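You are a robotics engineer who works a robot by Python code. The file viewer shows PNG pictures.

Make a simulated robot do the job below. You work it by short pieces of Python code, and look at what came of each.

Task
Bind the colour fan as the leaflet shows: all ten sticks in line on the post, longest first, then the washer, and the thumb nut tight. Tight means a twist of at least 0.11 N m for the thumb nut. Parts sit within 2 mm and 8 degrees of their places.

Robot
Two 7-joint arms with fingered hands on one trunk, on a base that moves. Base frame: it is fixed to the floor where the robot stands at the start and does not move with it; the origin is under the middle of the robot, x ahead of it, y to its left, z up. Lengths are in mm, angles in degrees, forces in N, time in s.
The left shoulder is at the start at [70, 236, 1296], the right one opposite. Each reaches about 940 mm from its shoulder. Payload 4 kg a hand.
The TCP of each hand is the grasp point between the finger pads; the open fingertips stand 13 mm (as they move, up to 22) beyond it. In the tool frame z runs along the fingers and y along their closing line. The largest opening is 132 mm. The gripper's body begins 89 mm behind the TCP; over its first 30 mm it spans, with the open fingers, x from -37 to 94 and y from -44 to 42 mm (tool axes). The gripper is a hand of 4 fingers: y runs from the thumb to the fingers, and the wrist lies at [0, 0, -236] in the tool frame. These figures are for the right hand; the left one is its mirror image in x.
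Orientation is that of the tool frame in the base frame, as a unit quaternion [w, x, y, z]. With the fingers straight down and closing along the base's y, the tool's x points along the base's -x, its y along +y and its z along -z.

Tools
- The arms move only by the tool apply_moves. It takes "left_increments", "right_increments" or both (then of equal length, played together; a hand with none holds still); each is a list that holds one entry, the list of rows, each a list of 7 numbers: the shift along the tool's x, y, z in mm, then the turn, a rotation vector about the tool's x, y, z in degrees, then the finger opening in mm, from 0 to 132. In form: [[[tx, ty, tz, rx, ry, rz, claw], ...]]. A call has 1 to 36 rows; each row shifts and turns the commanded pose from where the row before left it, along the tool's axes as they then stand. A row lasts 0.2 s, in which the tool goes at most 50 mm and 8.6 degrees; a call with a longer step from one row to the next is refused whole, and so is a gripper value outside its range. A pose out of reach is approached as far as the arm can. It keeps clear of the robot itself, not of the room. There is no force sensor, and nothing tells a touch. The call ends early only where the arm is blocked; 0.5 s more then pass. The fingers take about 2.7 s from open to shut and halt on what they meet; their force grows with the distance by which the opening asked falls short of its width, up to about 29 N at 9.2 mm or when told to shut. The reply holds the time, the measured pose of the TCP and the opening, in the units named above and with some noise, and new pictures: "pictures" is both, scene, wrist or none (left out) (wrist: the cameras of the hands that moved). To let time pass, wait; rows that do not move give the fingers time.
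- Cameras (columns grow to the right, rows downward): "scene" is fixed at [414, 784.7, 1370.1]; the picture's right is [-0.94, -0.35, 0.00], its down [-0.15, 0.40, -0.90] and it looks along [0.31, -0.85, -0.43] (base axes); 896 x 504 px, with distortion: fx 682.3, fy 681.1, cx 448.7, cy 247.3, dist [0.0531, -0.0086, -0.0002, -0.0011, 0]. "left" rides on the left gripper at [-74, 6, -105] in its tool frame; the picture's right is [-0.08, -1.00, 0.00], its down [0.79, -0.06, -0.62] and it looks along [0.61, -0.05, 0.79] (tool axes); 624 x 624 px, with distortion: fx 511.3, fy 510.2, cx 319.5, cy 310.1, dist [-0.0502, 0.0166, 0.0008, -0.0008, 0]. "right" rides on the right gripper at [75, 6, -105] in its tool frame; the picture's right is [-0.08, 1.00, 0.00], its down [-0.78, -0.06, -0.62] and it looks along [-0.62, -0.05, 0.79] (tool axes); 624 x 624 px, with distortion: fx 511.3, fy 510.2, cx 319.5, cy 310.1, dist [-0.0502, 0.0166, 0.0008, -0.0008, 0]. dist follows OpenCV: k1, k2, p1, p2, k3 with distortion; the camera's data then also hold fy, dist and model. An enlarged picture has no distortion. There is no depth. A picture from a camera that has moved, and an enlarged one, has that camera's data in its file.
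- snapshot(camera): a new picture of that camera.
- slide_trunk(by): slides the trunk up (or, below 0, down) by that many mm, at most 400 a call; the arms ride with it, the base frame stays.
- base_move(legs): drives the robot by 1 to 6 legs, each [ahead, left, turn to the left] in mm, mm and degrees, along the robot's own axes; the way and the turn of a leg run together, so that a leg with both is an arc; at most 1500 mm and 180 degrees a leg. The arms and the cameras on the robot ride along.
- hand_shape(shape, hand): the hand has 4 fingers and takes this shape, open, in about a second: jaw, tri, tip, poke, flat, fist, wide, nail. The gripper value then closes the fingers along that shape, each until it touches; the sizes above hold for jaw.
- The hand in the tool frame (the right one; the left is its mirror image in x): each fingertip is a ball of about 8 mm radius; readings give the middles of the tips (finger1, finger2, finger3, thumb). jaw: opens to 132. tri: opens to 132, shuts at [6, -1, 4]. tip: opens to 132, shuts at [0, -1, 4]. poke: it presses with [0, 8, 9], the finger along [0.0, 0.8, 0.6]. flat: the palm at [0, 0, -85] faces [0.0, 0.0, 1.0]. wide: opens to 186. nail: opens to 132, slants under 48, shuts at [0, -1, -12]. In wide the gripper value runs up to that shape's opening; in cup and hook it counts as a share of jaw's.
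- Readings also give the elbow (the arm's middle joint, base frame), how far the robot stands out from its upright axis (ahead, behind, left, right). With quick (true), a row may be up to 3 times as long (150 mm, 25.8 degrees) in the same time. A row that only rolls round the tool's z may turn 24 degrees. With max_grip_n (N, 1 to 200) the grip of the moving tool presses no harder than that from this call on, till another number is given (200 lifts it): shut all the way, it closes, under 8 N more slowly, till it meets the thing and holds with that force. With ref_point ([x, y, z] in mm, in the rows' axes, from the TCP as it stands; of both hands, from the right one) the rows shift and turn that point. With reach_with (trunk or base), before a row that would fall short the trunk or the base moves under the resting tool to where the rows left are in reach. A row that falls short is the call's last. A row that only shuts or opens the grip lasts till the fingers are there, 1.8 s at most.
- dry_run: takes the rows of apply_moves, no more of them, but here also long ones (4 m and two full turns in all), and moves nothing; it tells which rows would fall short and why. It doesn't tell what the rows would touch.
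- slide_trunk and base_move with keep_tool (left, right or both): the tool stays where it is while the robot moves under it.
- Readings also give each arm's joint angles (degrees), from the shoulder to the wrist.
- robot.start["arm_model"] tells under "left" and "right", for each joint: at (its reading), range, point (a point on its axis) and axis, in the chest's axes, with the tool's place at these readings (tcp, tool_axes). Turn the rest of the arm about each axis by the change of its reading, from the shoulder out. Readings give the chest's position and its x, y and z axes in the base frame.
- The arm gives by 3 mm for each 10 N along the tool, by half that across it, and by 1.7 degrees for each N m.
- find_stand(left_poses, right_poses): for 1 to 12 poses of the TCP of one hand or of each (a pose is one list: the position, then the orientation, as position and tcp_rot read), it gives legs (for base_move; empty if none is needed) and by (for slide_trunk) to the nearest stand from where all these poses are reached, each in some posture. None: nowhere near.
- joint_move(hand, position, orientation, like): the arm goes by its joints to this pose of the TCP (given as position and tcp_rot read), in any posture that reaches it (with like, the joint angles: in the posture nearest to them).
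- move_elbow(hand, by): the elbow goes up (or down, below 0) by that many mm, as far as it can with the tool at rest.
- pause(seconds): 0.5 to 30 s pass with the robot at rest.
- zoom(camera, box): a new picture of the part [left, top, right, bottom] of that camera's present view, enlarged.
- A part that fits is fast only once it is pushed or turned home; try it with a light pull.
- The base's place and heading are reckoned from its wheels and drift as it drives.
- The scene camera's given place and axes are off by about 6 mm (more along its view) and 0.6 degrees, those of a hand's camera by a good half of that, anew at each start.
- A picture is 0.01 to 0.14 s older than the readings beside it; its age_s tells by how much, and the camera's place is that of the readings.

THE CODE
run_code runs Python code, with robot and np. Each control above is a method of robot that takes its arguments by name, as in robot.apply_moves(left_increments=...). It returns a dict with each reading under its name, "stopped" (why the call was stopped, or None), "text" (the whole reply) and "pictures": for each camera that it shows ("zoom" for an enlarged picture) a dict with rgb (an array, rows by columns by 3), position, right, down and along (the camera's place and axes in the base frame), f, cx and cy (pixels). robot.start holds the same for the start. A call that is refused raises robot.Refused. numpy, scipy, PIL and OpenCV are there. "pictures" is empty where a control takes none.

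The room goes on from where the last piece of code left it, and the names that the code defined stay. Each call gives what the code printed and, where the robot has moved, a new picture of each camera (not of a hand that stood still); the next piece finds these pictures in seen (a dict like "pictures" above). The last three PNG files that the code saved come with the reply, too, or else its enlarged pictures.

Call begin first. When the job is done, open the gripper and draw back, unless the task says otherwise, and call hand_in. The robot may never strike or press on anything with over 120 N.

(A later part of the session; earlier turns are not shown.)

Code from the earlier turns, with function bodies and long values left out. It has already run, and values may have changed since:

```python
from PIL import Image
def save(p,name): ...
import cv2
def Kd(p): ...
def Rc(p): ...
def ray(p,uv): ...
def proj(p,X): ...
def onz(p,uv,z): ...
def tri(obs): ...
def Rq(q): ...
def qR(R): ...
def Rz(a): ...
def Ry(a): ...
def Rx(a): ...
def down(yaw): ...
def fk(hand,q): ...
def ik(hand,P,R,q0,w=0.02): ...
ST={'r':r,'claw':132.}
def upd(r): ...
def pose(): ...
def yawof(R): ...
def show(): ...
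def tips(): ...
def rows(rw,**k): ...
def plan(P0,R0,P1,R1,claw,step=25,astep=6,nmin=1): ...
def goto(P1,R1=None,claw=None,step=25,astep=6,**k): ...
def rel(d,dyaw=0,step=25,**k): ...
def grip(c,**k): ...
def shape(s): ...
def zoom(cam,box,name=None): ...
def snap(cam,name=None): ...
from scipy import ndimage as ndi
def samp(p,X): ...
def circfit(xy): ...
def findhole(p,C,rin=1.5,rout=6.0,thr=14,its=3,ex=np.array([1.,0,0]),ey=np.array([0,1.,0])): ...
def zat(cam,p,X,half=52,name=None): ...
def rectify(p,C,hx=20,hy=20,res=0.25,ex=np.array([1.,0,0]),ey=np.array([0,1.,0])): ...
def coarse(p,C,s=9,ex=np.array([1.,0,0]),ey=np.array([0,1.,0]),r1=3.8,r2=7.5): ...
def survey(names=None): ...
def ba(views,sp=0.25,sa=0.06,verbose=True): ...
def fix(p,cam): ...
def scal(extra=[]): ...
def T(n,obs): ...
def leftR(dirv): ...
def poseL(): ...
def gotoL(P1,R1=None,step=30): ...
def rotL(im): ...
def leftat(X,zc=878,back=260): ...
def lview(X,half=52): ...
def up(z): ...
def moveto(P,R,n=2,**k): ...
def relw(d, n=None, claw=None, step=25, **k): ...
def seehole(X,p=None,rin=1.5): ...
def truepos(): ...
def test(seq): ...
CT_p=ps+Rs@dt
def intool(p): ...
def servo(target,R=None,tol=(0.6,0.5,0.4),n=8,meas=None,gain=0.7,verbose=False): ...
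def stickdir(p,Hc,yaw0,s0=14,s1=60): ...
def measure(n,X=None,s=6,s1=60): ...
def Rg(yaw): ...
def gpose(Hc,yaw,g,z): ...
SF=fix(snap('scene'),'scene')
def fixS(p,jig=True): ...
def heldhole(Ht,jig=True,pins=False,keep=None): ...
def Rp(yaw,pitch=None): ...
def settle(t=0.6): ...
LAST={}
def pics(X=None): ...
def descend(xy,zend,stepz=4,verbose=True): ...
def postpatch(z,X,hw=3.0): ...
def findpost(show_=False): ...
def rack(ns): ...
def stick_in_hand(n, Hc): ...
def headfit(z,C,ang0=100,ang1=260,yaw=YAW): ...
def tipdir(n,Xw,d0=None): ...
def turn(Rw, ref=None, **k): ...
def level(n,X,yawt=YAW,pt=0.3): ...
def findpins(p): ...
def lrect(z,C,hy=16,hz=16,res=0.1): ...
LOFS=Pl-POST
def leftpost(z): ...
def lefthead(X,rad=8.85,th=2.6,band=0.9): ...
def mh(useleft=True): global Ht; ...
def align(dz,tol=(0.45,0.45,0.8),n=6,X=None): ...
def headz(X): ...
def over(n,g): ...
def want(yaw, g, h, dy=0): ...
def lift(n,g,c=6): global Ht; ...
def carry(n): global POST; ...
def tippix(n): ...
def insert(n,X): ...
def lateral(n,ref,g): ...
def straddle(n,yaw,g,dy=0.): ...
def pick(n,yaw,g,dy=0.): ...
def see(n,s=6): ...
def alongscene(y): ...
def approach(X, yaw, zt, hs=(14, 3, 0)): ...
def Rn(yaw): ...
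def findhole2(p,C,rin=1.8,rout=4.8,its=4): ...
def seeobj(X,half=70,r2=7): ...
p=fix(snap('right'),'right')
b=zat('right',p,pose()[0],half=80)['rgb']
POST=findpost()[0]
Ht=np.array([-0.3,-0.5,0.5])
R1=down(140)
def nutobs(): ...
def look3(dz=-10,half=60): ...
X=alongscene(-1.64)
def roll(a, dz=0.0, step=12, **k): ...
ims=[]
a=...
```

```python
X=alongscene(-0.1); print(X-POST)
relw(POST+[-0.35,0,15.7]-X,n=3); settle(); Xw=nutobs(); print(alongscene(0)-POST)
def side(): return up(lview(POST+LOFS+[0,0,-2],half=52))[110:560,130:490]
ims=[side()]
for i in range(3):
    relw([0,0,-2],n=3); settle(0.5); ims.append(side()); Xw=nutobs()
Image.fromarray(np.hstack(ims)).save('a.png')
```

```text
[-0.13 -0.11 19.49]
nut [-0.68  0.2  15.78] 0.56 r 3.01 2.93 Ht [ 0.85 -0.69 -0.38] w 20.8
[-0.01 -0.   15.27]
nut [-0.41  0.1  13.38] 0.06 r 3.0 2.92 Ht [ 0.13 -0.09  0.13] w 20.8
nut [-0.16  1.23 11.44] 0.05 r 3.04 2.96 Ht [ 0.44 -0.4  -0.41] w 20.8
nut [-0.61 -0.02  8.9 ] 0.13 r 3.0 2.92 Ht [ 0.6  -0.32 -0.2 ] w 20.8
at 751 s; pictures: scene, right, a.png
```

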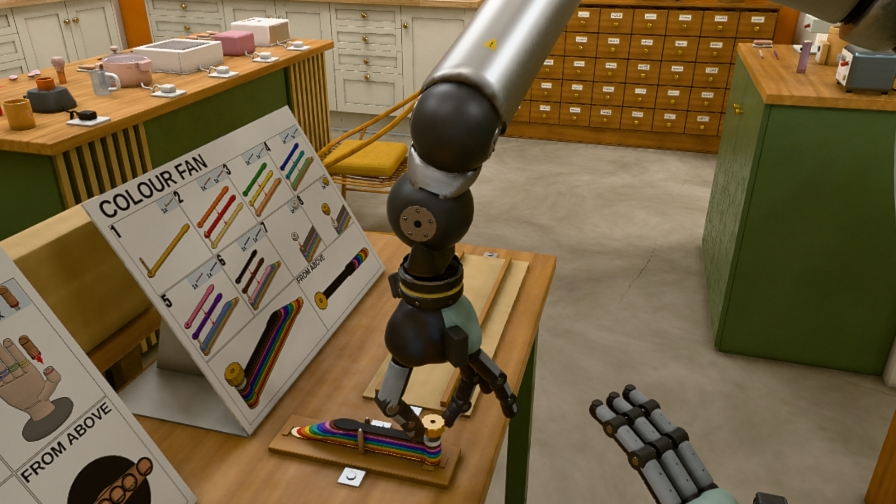

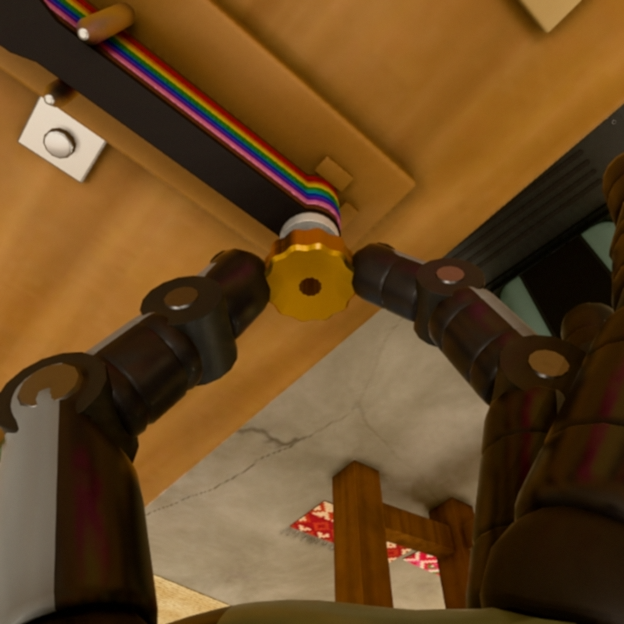

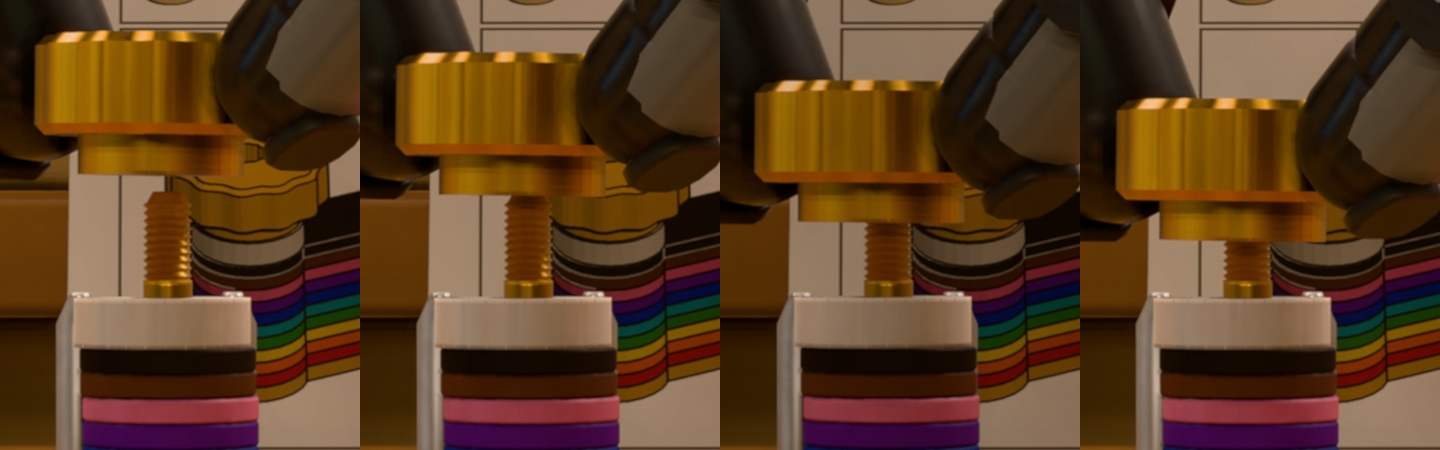

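```python
ims=[]
for i in range(3):
    relw([0,-0.4*(i==0),-1.3],n=3); settle(0.5); ims.append(side()); Xw=nutobs(); print(tips()[[1,3]].tolist())
Image.fromarray(np.hstack(ims)).save('a.png'); show()
```

```text
nut [-0.19 -0.52  8.02] 0.13 r 3.02 2.93 Ht [-0.02 -0.48  0.28] w 20.8
[[0.0, 17.9, 4.9], [0.2, -20.7, 2.6]]
nut [-0.32  0.43  6.95] 0.4 r 3.0 2.92 Ht [0.32 0.75 0.45] w 19.9
[[-0.3, 18.2, 5.9], [-0.1, -20.0, 3.0]]
nut [-0.72  0.37  5.93] 0.66 r 3.01 2.92 Ht [ 0.17 -1.41  1.2 ] w 19.6
[[0.2, 18.0, 5.9], [0.0, -20.3, 4.4]]
t 755.4 P [625.2 281.6 908.6] yaw 139.87 z [-0. -0. -1.] w 19.6 q [109.0, -1.4, -129.9, 93.9, -48.7, 16.5, -45.3]
at 755 s; pictures: scene, right, a.png
```

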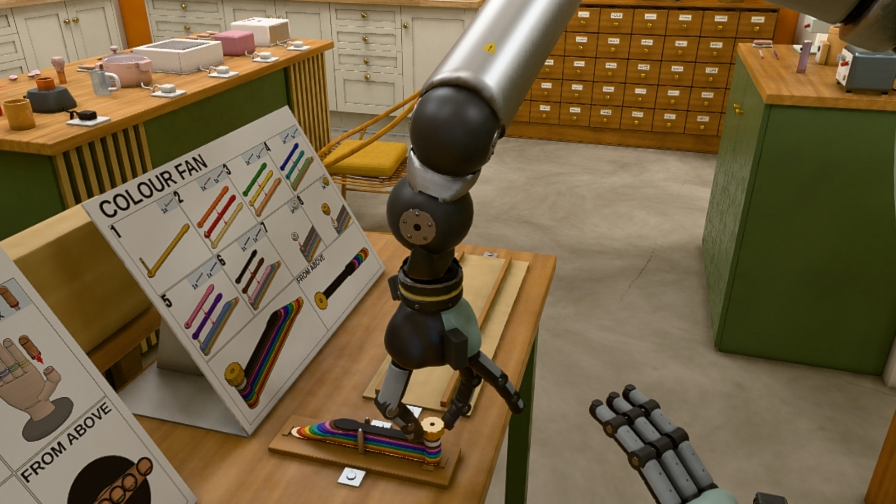

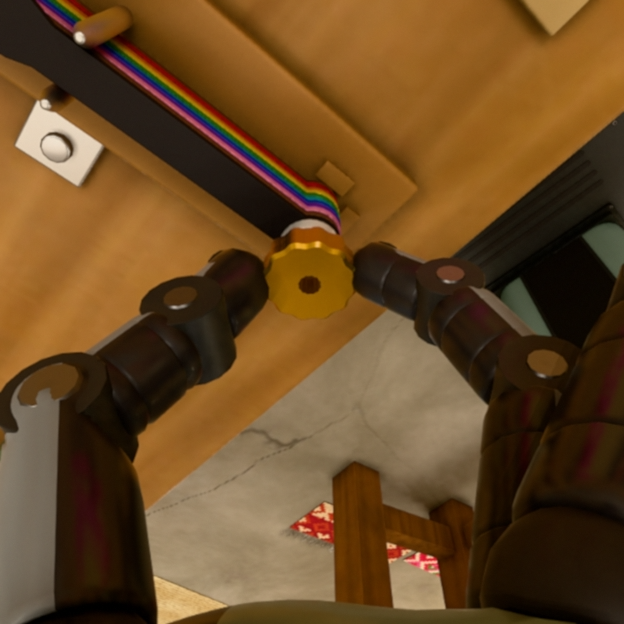

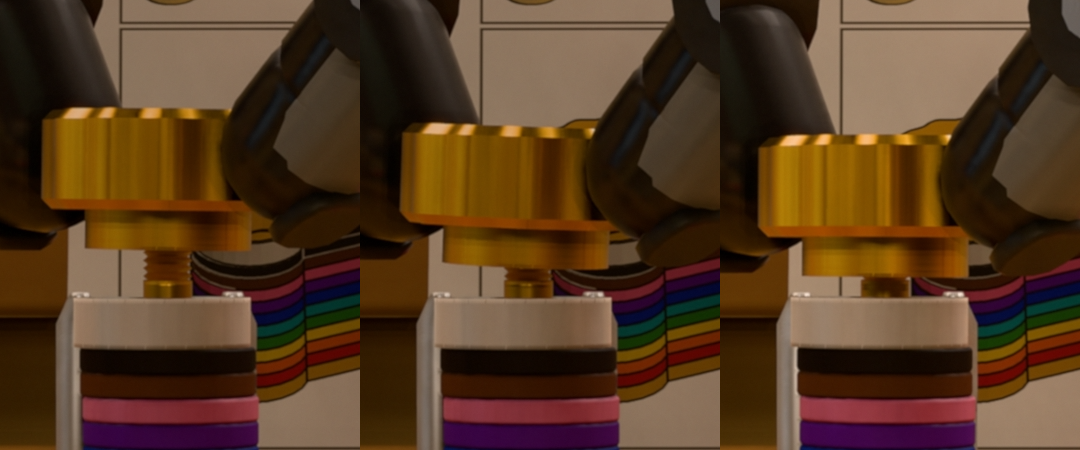

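```python
grip(16); grip(16); print(ST['r']['right_gripper_width'],tips().tolist())
def wristnut():
    p=fix(snap('right'),'right'); P,R=pose(); z=fix(zat('right',p,p['position']-R@CT_p,half=70),'right'); return z
ims=[side()]; ws=[wristnut()['rgb']]
for i in range(3):
    roll(70,0.2,step=10); settle(0.5); show(); ims.append(side()); ws.append(wristnut()['rgb'])
Image.fromarray(np.hstack(ims)).save('a.png'); Image.fromarray(np.hstack([cv2.resize(w,(400,400)) for w in ws])).save('b.png')
```

```text
19.8 [[22.5, 78.2, 4.1], [0.0, 16.3, 4.7], [-23.4, 78.1, 3.7], [0.0, -19.0, 3.0]]
t 759.2 P [625.  281.1 908.4] yaw 69.96 z [ 0.  0. -1.] w 19.2 q [100.3, 4.1, -117.5, 91.8, -62.9, 9.3, 17.5]
t 761.5 P [625.1 281.5 908. ] yaw -0.00 z [ 0.  0. -1.] w 19.4 q [94.5, 6.2, -110.3, 90.0, -69.9, 4.4, 83.8]
t 763.7 P [626.  280.2 906.2] yaw -69.96 z [-0.  0. -1.] w 19.3 q [92.9, 6.9, -107.6, 89.6, -72.6, 3.0, 152.7]
at 764 s; pictures: scene, right, a.png, b.png
```

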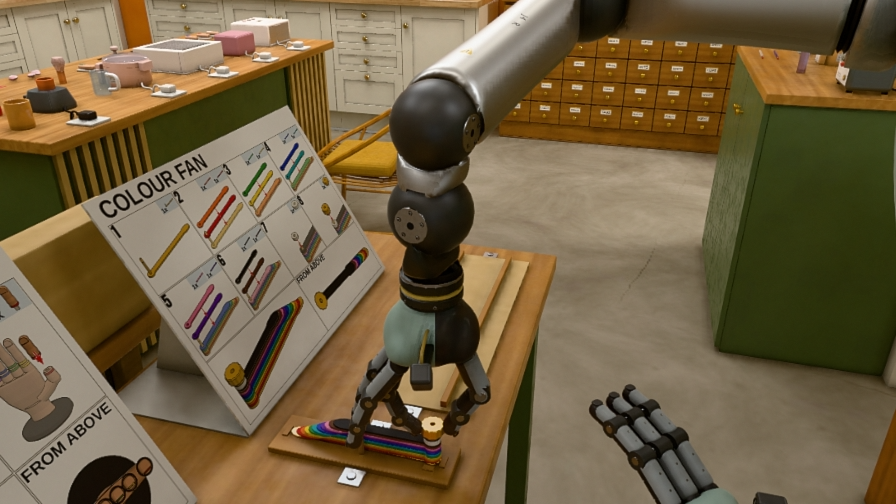

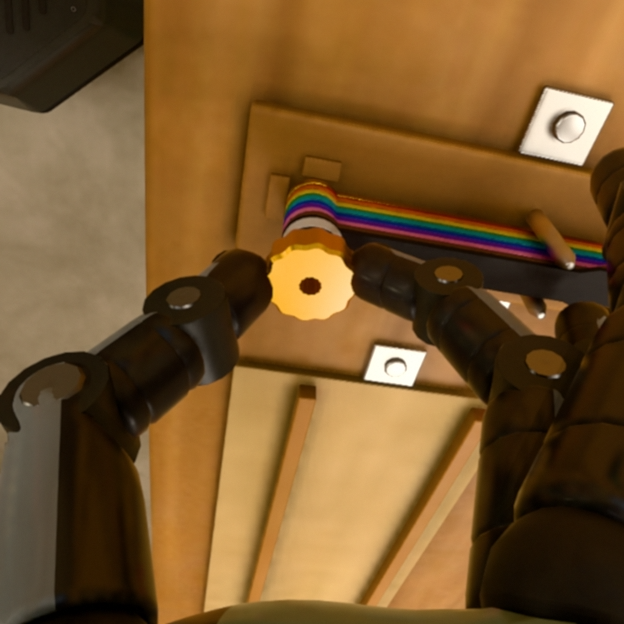

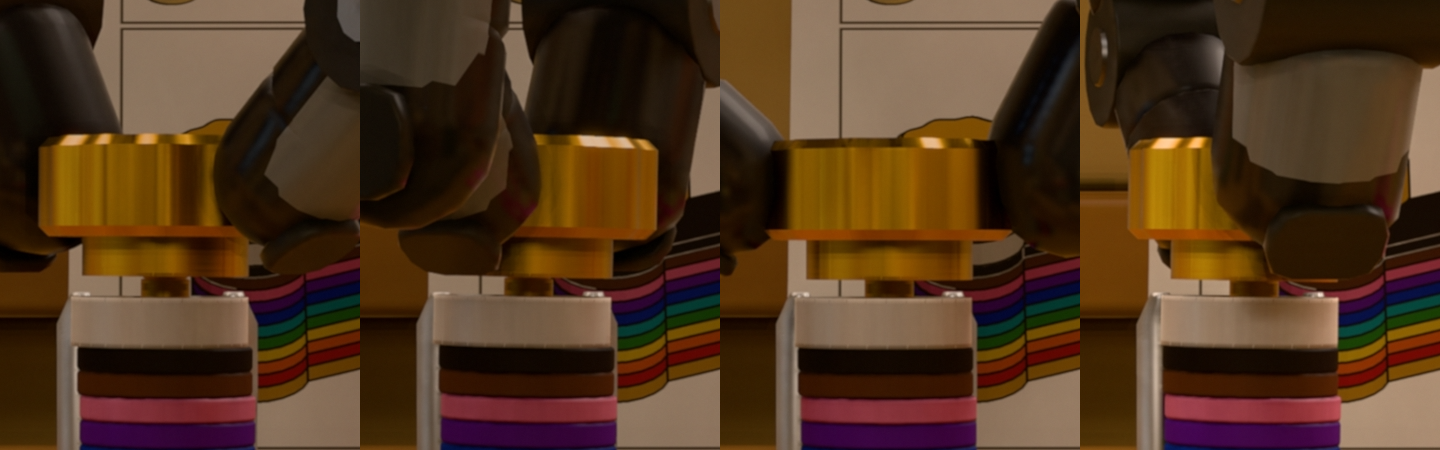

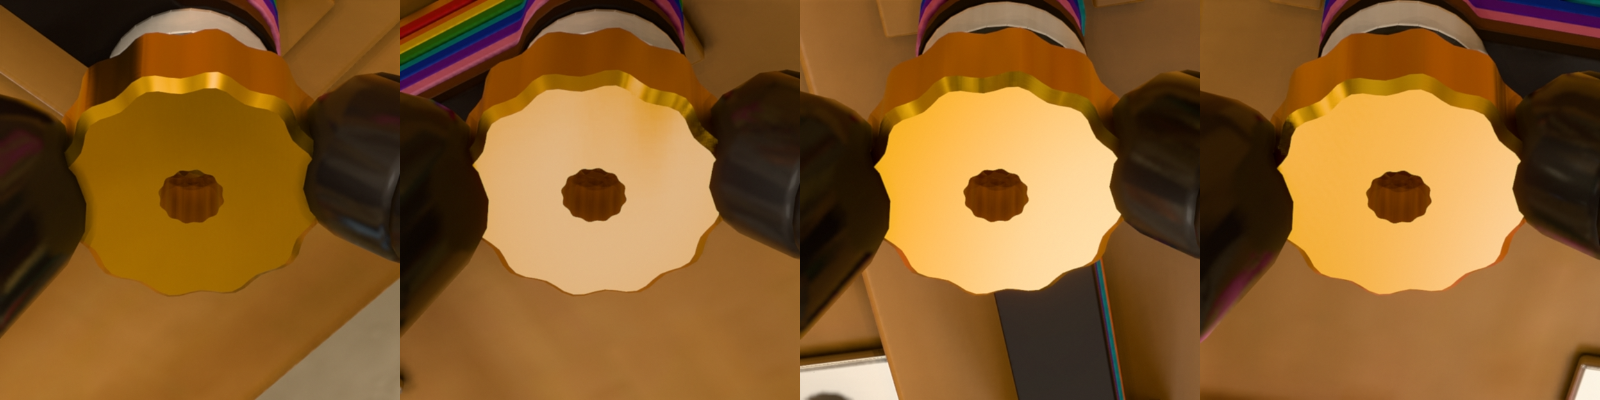

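```python
grip(37); grip(37); relw([0,0,0.6],n=1); settle(0.5); a=side()
roll(-250,step=15); settle(); show(); b=side()
def side2(): return up(lview(POST+LOFS+[0,0,-10],half=52))
Image.fromarray(np.hstack([a,b])).save('a.png')
Ht=np.array([0,-0.4,0.3]); z=wristnut(); save(z,'b.png')
P,R=pose(); X=P+R@Ht; f=findhole2(z,coarse(z,X,s=4,r2=7)[0]); o,v=ray(intool(z),proj(z,f[0])); print(f[1],o+v*(0.3-o[2])/v[2])
```

```text
t 771.3 P [624.9 281.2 908.3] yaw -179.77 z [ 0. -0. -1.] w 37.0 q [108.9, -1.2, -129.7, 94.2, -49.0, 15.9, -85.6]
2.964119384485301 [ 1.9  -0.73  0.3 ]
at 771 s; pictures: scene, right, a.png, b.png
```

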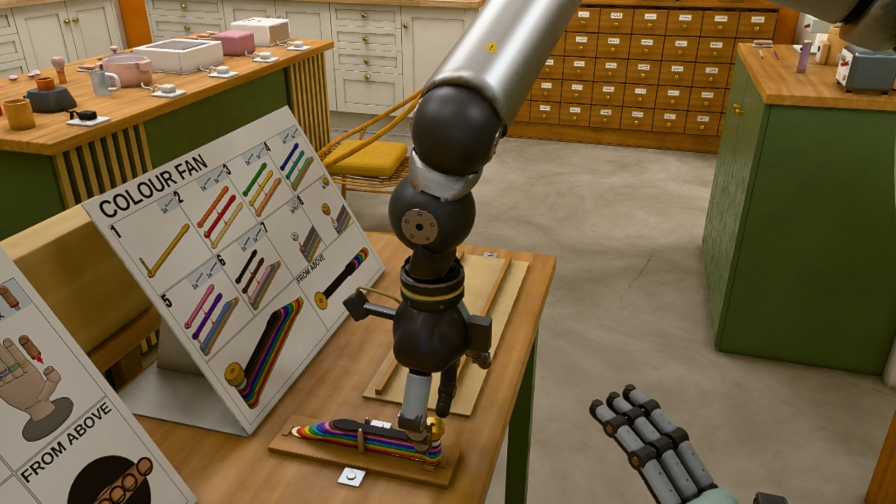

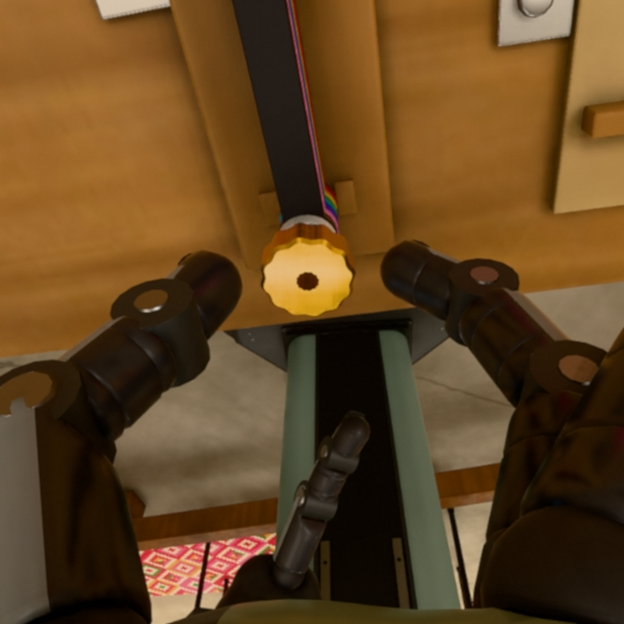

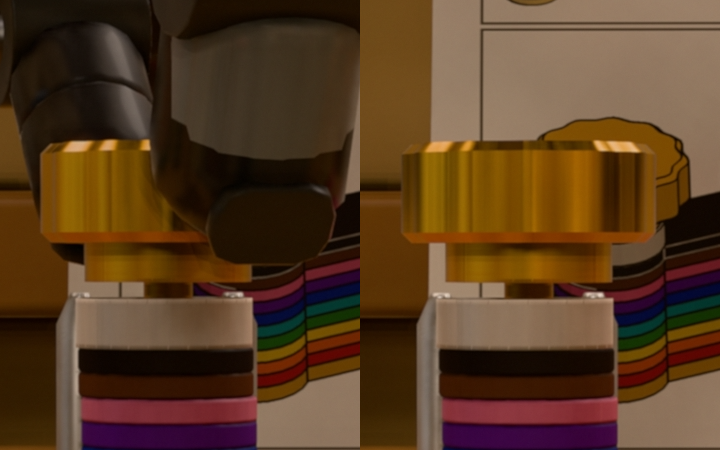

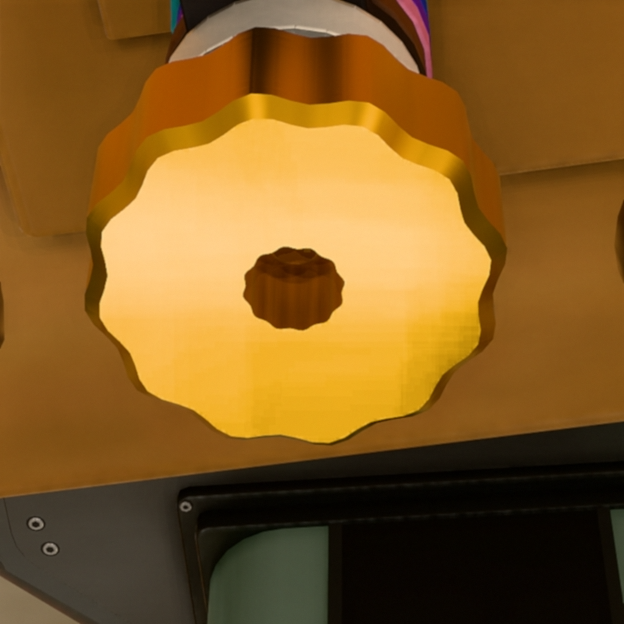

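```python
def nut_in_tool(zt=0.3):
    z=wristnut(); P,R=pose(); X=z['position']+R@(np.array([0.5,-0.4,zt])-CT_p); f=findhole2(z,coarse(z,X,s=4,r2=7)[0])
    o,v=ray(intool(z),proj(z,f[0])); LAST['z']=z; LAST['f']=f
    # flute phase in the tool frame, from the top face's outline
    th=np.radians(np.arange(0,360,2.)); rr=np.arange(9.5,13.5,0.04); zi=intool(z); C=o+v*(zt-o[2])/v[2]
    I=ndi.gaussian_filter1d(samp(zi,C+np.c_[np.cos(th),np.sin(th),0*th][:,None,:]*rr[None,:,None]),1.5,axis=1)
    g=np.linalg.norm(np.gradient(I,axis=1),axis=2); k=np.argmax(g>np.maximum(1.2,0.45*g.max(1,keepdims=True)),1); r_=rr[k]
    m=(abs(np.sin(th))<0.8)&(r_>10.3)&(r_<12.8); A=np.c_[np.ones(m.sum()),np.cos(th[m]),np.sin(th[m]),np.cos(12*th[m]),np.sin(12*th[m])]
    c=np.linalg.lstsq(A,r_[m],rcond=None)[0]; ph=np.degrees(np.arctan2(c[4],c[3]))/12%30
    return C[:2],round(c[0],2),round(ph,1),round(np.hypot(c[3],c[4]),2)
print(nut_in_tool())
roll(-60,step=15); settle(); show(); print(nut_in_tool())
Xw=nutobs() if False else None
save(LAST['z'],'b.png')
```

```text
(array([ 1.9 , -0.71]), np.float64(11.35), np.float64(24.5), np.float64(0.37))
t 773.1 P [624.6 282.  908.5] yaw -120.00 z [-0. -0. -1.] w 37.0 q [109.6, -1.7, -130.5, 94.1, -47.9, 16.9, -145.0]
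(array([1.35, 0.61]), np.float64(11.48), np.float64(22.9), np.float64(0.21))
at 773 s; pictures: scene, right, b.png
```

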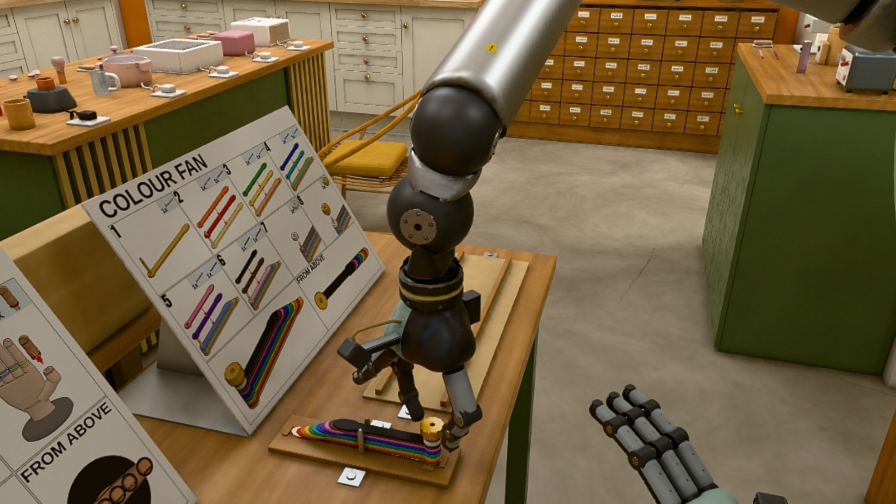

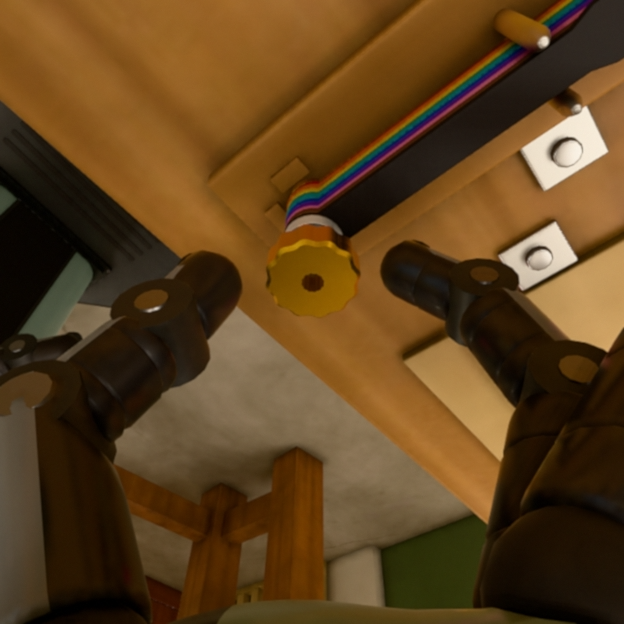

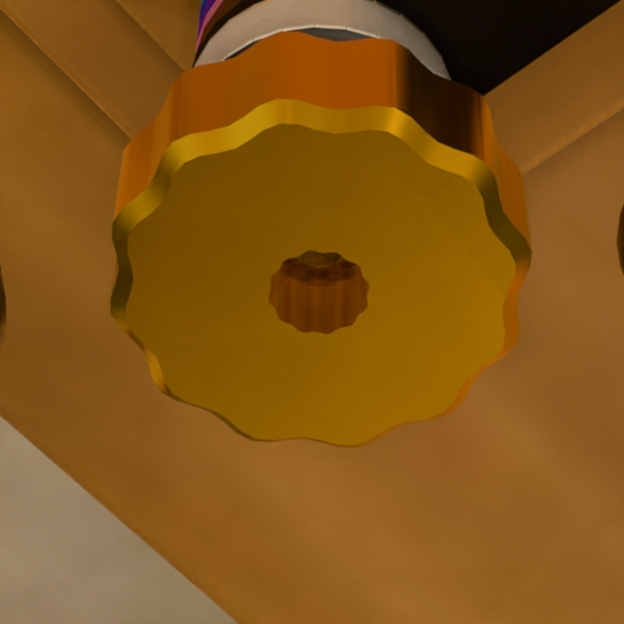

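```python
relw([1.0,0.4,-0.5],n=2); roll(8.5); settle(); print(nut_in_tool())
grip(18); grip(18); print(ST['r']['right_gripper_width'],tips().tolist(),nut_in_tool())
ims=[]
for i in range(5):
    roll(60,60/360*1.0,step=10); settle(0.5); print(round(yawof(pose()[1]),1),ST['r']['right_gripper_width'],nut_in_tool()); ims.append(side())
Image.fromarray(np.hstack(ims)).save('a.png'); show()
```

```text
(array([ 0.65, -0.82]), np.float64(11.48), np.float64(15.1), np.float64(0.41))
20.8 [[22.5, 80.9, 2.3], [0.7, 17.8, 4.9], [-23.2, 88.0, -1.3], [-0.3, -18.9, 2.7]] (array([ 0.14, -0.21]), np.float64(11.37), np.float64(15.6), np.float64(0.37))
171.7 20.1 (array([0.52, 0.17]), np.float64(11.43), np.float64(14.8), np.float64(0.36))
111.8 20.1 (array([0.41, 0.09]), np.float64(11.65), np.float64(15.6), np.float64(0.19))
51.7 20.1 (array([0.44, 0.12]), np.float64(11.48), np.float64(15.1), np.float64(0.27))
-8.3 21.0 (array([ 0.48, -0.33]), np.float64(11.4), np.float64(15.1), np.float64(0.32))
-68.5 20.5 (array([ 0.46, -0.32]), np.float64(11.25), np.float64(14.0), np.float64(0.29))
t 787.2 P [624.6 282.4 907.3] yaw -68.49 z [ 0.01  0.   -1.  ] w 20.5 q [93.2, 6.7, -107.8, 89.7, -72.5, 3.0, 151.5]
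at 787 s; pictures: scene, right, a.png
```

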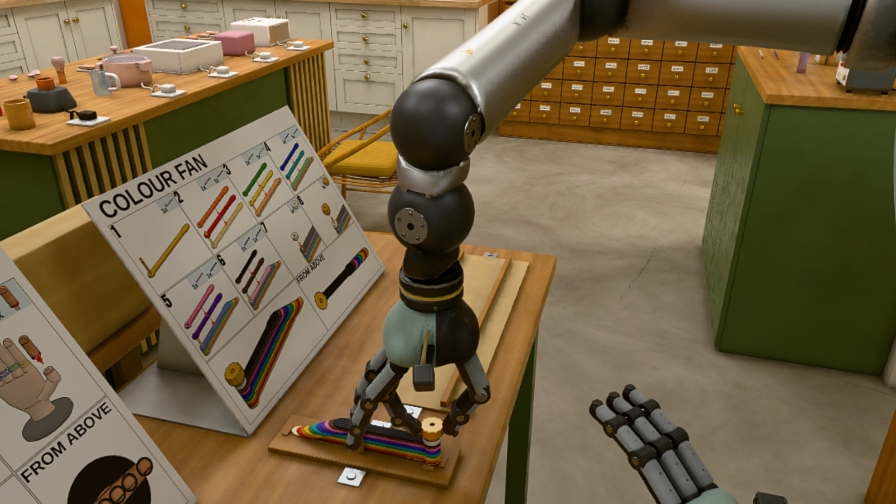

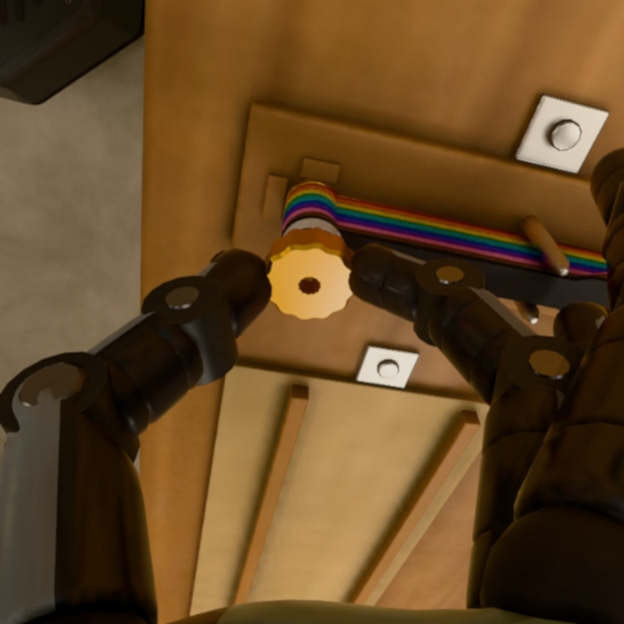

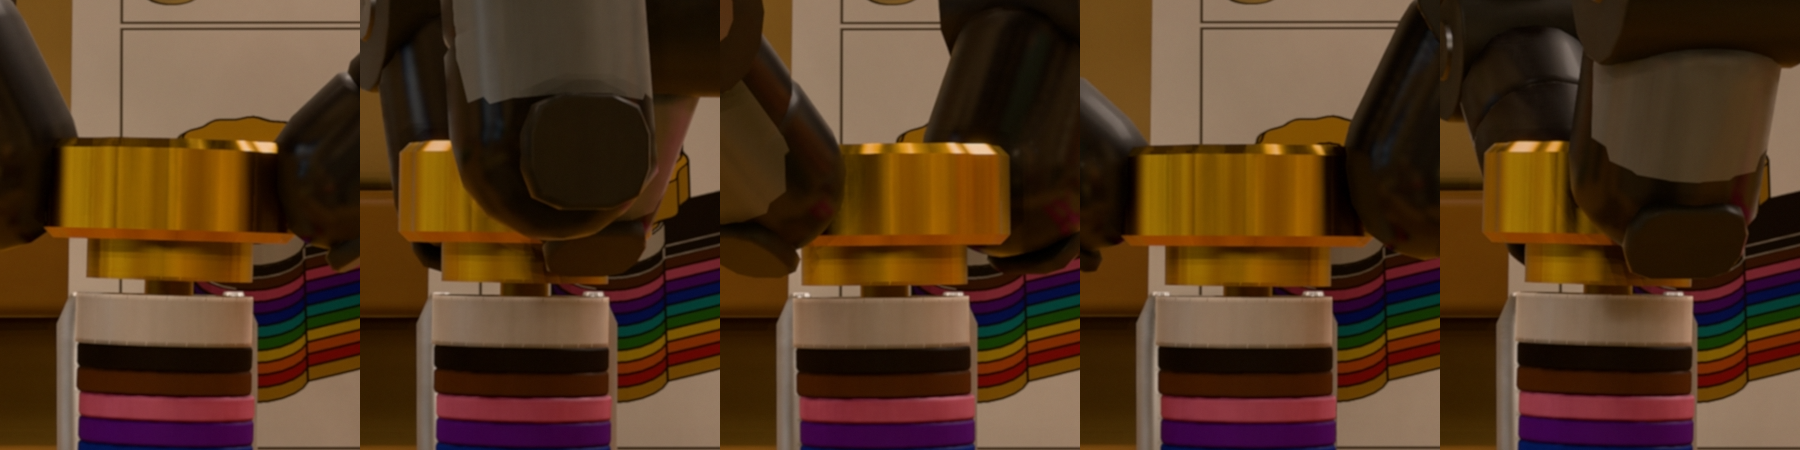

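```python
grip(37); grip(37); settle(0.5); a=side()
roll(-240,step=15); settle(); n1=nut_in_tool(); R1=pose()[1]; b=side()
roll(-60,step=15); settle(); n2=nut_in_tool(); R2=pose()[1]; print(n1,n2)
def offs(obs):
    A=[];y=[]
    for n_,R in obs:
        A+= [[R[0,0],R[1,0],1],[R[0,1],R[1,1],0]]; y+=[n_[0][0]-0.2,n_[0][1]+0.2]
    return np.linalg.lstsq(np.array(A),np.array(y),rcond=None)[0]
o_=offs([(n1,R1),(n2,R2)]); print(o_,'depth',0.3+o_[2]/0.7)
relw([0.8*o_[0],0.8*o_[1],0],n=2); settle(0.5); n2=nut_in_tool(); print(n2)
roll((n2[2]-15+15)%30-15+0.01); 
grip(18); grip(18); relw([0,0,-0.5],n=1); print(ST['r']['right_gripper_width'],tips().tolist(),nut_in_tool())
ims=[a,b]
for i in range(4):
    roll(60,60/360*1.0,step=10); settle(0.5); print(round(yawof(pose()[1]),1),ST['r']['right_gripper_width'],nut_in_tool()); ims.append(side())
Image.fromarray(np.hstack(ims)).save('a.png'); show()
```

```text
(array([ 0.93, -0.59]), np.float64(11.38), np.float64(13.5), np.float64(0.26)) (array([ 1.72, -0.27]), np.float64(11.41), np.float64(13.7), np.float64(0.41))
[0.15 0.49 0.85] depth 1.5121121991754398
(array([ 1.69, -0.22]), np.float64(11.42), np.float64(13.8), np.float64(0.43))
22.6 [[23.2, 77.9, 4.4], [-0.1, 16.8, 4.2], [-23.1, 84.9, 2.4], [0.2, -19.5, 3.6]] (array([ 0.67, -0.08]), np.float64(11.41), np.float64(15.0), np.float64(0.39))
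172.7 22.6 (array([ 0.95, -0.02]), np.float64(11.44), np.float64(13.8), np.float64(0.29))
112.8 22.5 (array([ 0.94, -0.02]), np.float64(11.65), np.float64(16.0), np.float64(0.12))
52.9 22.7 (array([0.91, 0.02]), np.float64(11.45), np.float64(16.6), np.float64(0.27))
-7.3 22.7 (array([0.98, 0.01]), np.float64(11.41), np.float64(15.2), np.float64(0.3))
t 808.2 P [625.7 282.6 907.9] yaw -7.34 z [-0.  0. -1.] w 22.7 q [95.3, 5.9, -110.7, 89.8, -69.7, 5.4, 91.2]
at 808 s; pictures: scene, right
```

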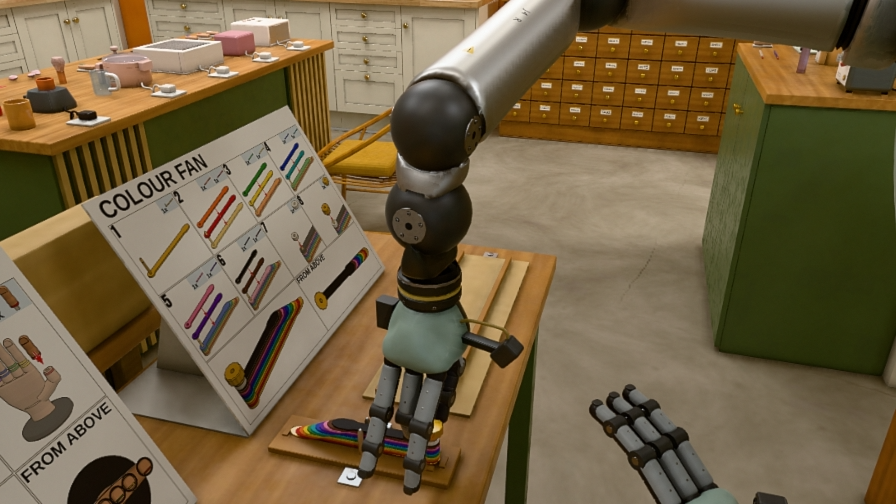

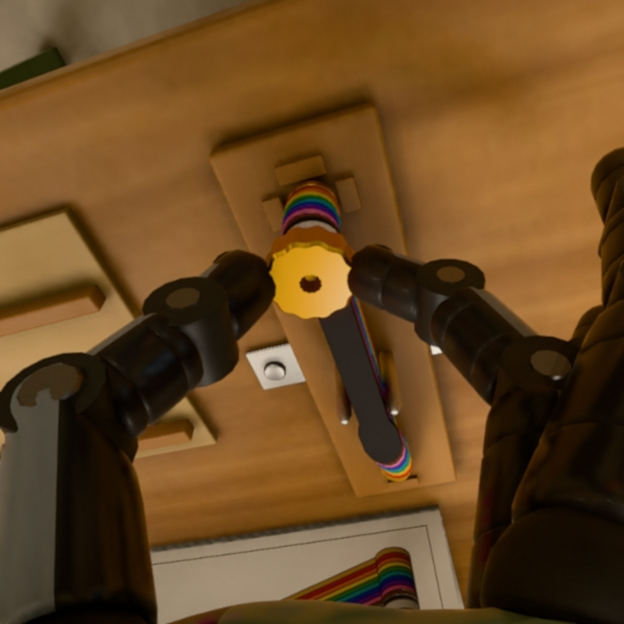

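```python
Image.fromarray(np.hstack([ims[1],ims[2],ims[4],ims[5]])).save('a.png')
z=lview(POST+LOFS+[0,0,-20],half=52); Image.fromarray(up(z)).save('b.png')
```

```text
at 808 s; pictures: a.png, b.png
```

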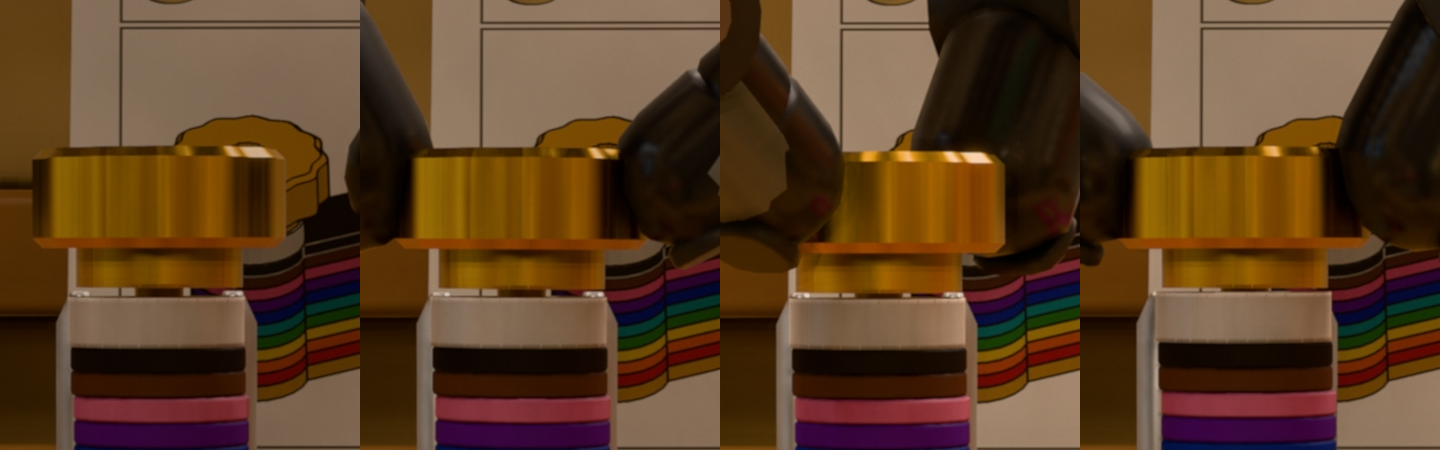

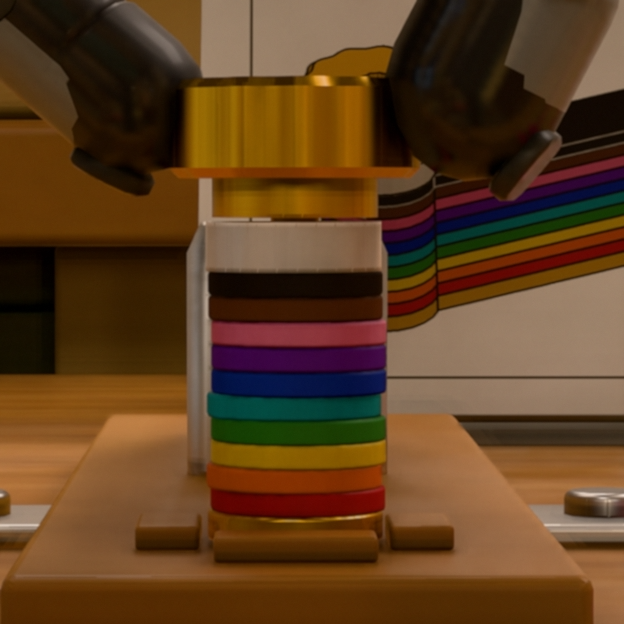

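```python
grip(37); grip(37); settle(0.5)
roll(-120,step=15); settle(); n1=nut_in_tool(); R1=pose()[1]
roll(-60,step=15); settle(); n2=nut_in_tool(); R2=pose()[1]; print(n1,n2)
o_=offs([(n1,R1),(n2,R2)]); dep=0.3+o_[2]/0.7; print(o_,'depth',dep)
relw([0.8*o_[0],0.8*o_[1],-np.clip(dep-0.6,0,1.5)],n=2); settle(0.5); n2=nut_in_tool(); print(n2)
roll((n2[2])%30-15+0.01)
grip(0,max_grip_n=8); grip(0); relw([0,0,-0.8],n=2); settle(0.5); print(ST['r']['right_gripper_width'],tips().tolist(),nut_in_tool())
ims=[side()]
for i in range(12):
    roll(15,15/360,step=5); settle(0.5); n_=nut_in_tool(); print(round(yawof(pose()[1]),1),ST['r']['right_gripper_width'],n_,tips()[[1,3],0])
    if i%4==3: ims.append(side())
    if abs(n_[2]-15)>4.5: ims.append(side()); break
Image.fromarray(np.hstack(ims[-4:])).save('a.png'); save(LAST['z'],'b.png'); show()
```

```text
(array([ 1.63, -0.85]), np.float64(11.55), np.float64(16.6), np.float64(0.2)) (array([2.2 , 0.55]), np.float64(11.38), np.float64(12.7), np.float64(0.28))
[ 1.17 -0.76  0.51] depth 1.0278561778779571
(array([ 0.92, -0.44]), np.float64(11.43), np.float64(13.6), np.float64(0.25))
22.3 [[22.9, 81.0, 2.7], [0.0, 18.4, 4.1], [-23.5, 78.1, 3.3], [0.1, -18.0, 3.1]] (array([0.48, 0.79]), np.float64(11.44), np.float64(15.1), np.float64(0.34))
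159.1 22.3 (array([0.46, 0.82]), np.float64(11.58), np.float64(15.6), np.float64(0.23)) [0.  0.1]
144.4 22.3 (array([0.73, 0.84]), np.float64(11.56), np.float64(14.3), np.float64(0.2)) [0.  0.1]
129.2 22.5 (array([0.55, 0.75]), np.float64(11.6), np.float64(13.7), np.float64(0.23)) [0.  0.1]
114.0 22.5 (array([0.41, 0.79]), np.float64(11.68), np.float64(15.0), np.float64(0.12)) [0.  0.1]
99.4 22.5 (array([0.54, 0.79]), np.float64(11.56), np.float64(16.4), np.float64(0.22)) [0.  0.1]
84.0 22.5 (array([0.65, 0.91]), np.float64(11.48), np.float64(14.5), np.float64(0.34)) [0.  0.1]
69.1 22.5 (array([0.71, 0.88]), np.float64(11.4), np.float64(14.4), np.float64(0.35)) [0.  0.1]
54.3 22.5 (array([0.71, 1.03]), np.float64(11.48), np.float64(15.7), np.float64(0.32)) [0.  0.1]
39.0 22.6 (array([0.76, 1.1 ]), np.float64(11.47), np.float64(14.8), np.float64(0.3)) [0.  0.1]
24.0 22.6 (array([0.85, 1.07]), np.float64(11.38), np.float64(13.8), np.float64(0.37)) [0.  0.1]
9.2 22.6 (array([0.77, 1.03]), np.float64(11.4), np.float64(13.7), np.float64(0.37)) [0.  0.1]
-5.8 22.6 (array([0.73, 1.  ]), np.float64(11.44), np.float64(14.3), np.float64(0.32)) [0.  0.1]
t 837.6 P [626.7 282.2 905.9] yaw -5.84 z [ 0.  0. -1.] w 22.6 q [94.8, 6.0, -110.2, 89.6, -70.1, 4.8, 89.4]
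at 838 s; pictures: scene, a.png, b.png
```

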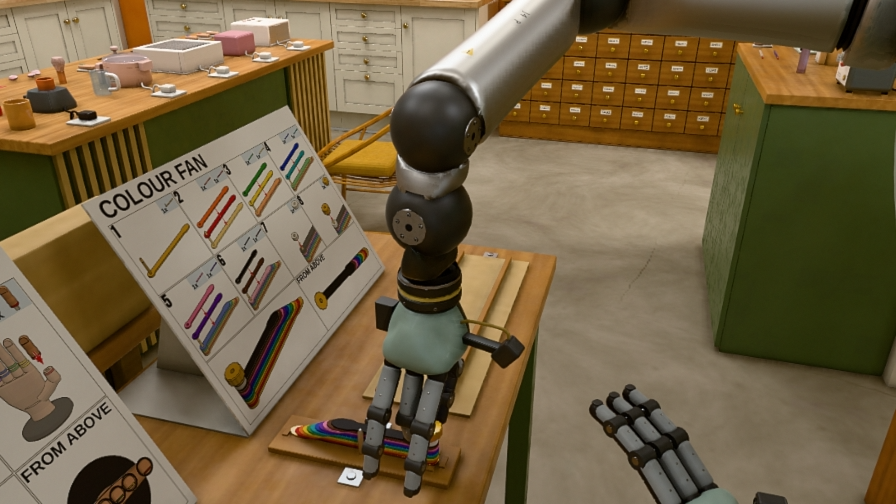

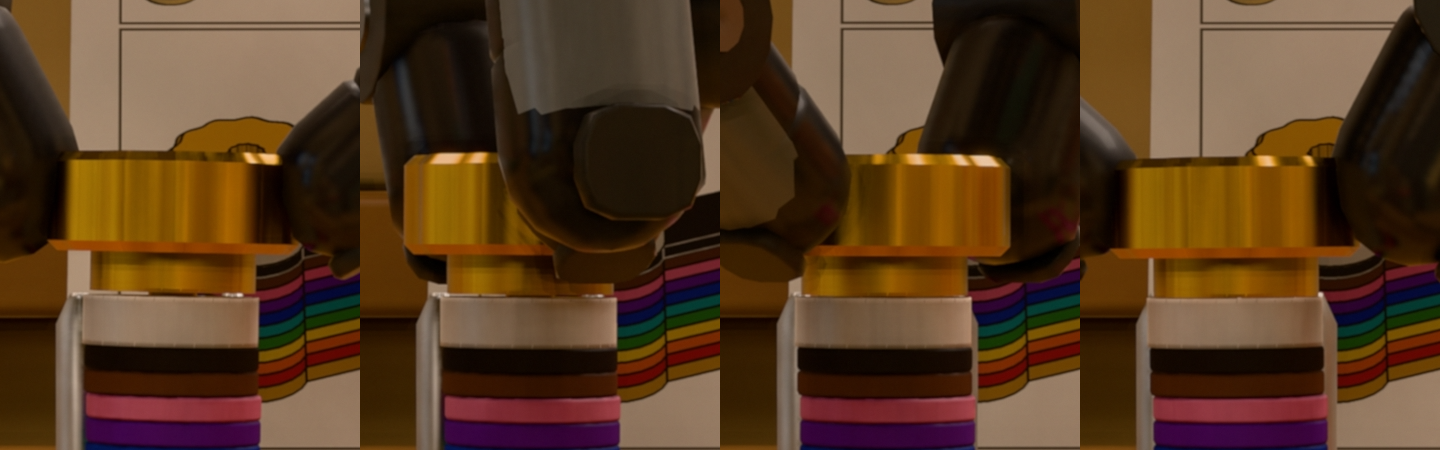

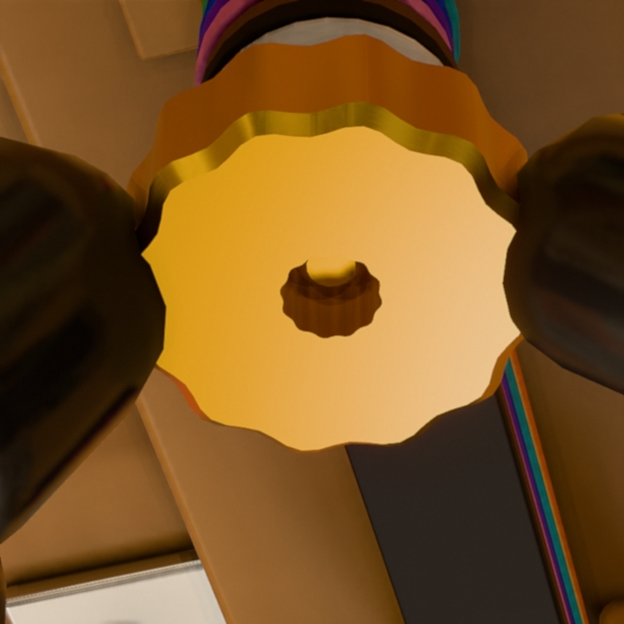

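```python
ims=[]
for i in range(9):
    roll(7,0.0,step=3.5); settle(0.5); n_=nut_in_tool(); print(round(yawof(pose()[1]),1),ST['r']['right_joint angles'][6],ST['r']['right_gripper_width'],n_,tips()[[1,3],0])
    if abs(n_[2]-14.5)>5: break
Image.fromarray(np.hstack([up(lview(POST+LOFS+[0,0,-20],half=52)),LAST['z']['rgb']])).save('a.png'); show()
zat('scene',SF,POST+[70,5,-25],half=100,name='b.png')
```

```text
-12.6 95.6 22.1 (array([1.12, 0.83]), np.float64(11.44), np.float64(14.3), np.float64(0.27)) [0.  0.4]
-19.6 103.6 22.1 (array([0.73, 0.64]), np.float64(11.52), np.float64(14.3), np.float64(0.24)) [-0.4  0.4]
-27.0 110.6 22.1 (array([0.95, 0.66]), np.float64(11.42), np.float64(12.4), np.float64(0.34)) [-0.4  0.4]
-34.1 117.0 22.0 (array([1.1 , 0.58]), np.float64(11.37), np.float64(13.4), np.float64(0.37)) [-0.4  0.4]
-40.6 124.5 22.1 (array([1.  , 0.45]), np.float64(11.33), np.float64(13.4), np.float64(0.37)) [-0.4  0.4]
-47.5 130.8 22.1 (array([1.1 , 0.46]), np.float64(11.33), np.float64(13.3), np.float64(0.37)) [-0.4  0.4]
-54.7 138.6 20.9 (array([1.39, 0.68]), np.float64(11.3), np.float64(13.3), np.float64(0.37)) [0.4 0.4]
-61.5 145.0 20.9 (array([1.38, 0.68]), np.float64(11.25), np.float64(13.3), np.float64(0.37)) [0.4 0.4]
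-68.7 151.4 20.9 (array([1.31, 0.65]), np.float64(11.24), np.float64(13.1), np.float64(0.31)) [0.4 0.4]
t 849.0 P [625.9 281.3 907. ] yaw -68.65 z [ 0. -0. -1.] w 20.9 q [93.4, 6.3, -108.5, 89.1, -72.1, 3.6, 151.4]
at 849 s; pictures: scene, right, a.png, b.png
```

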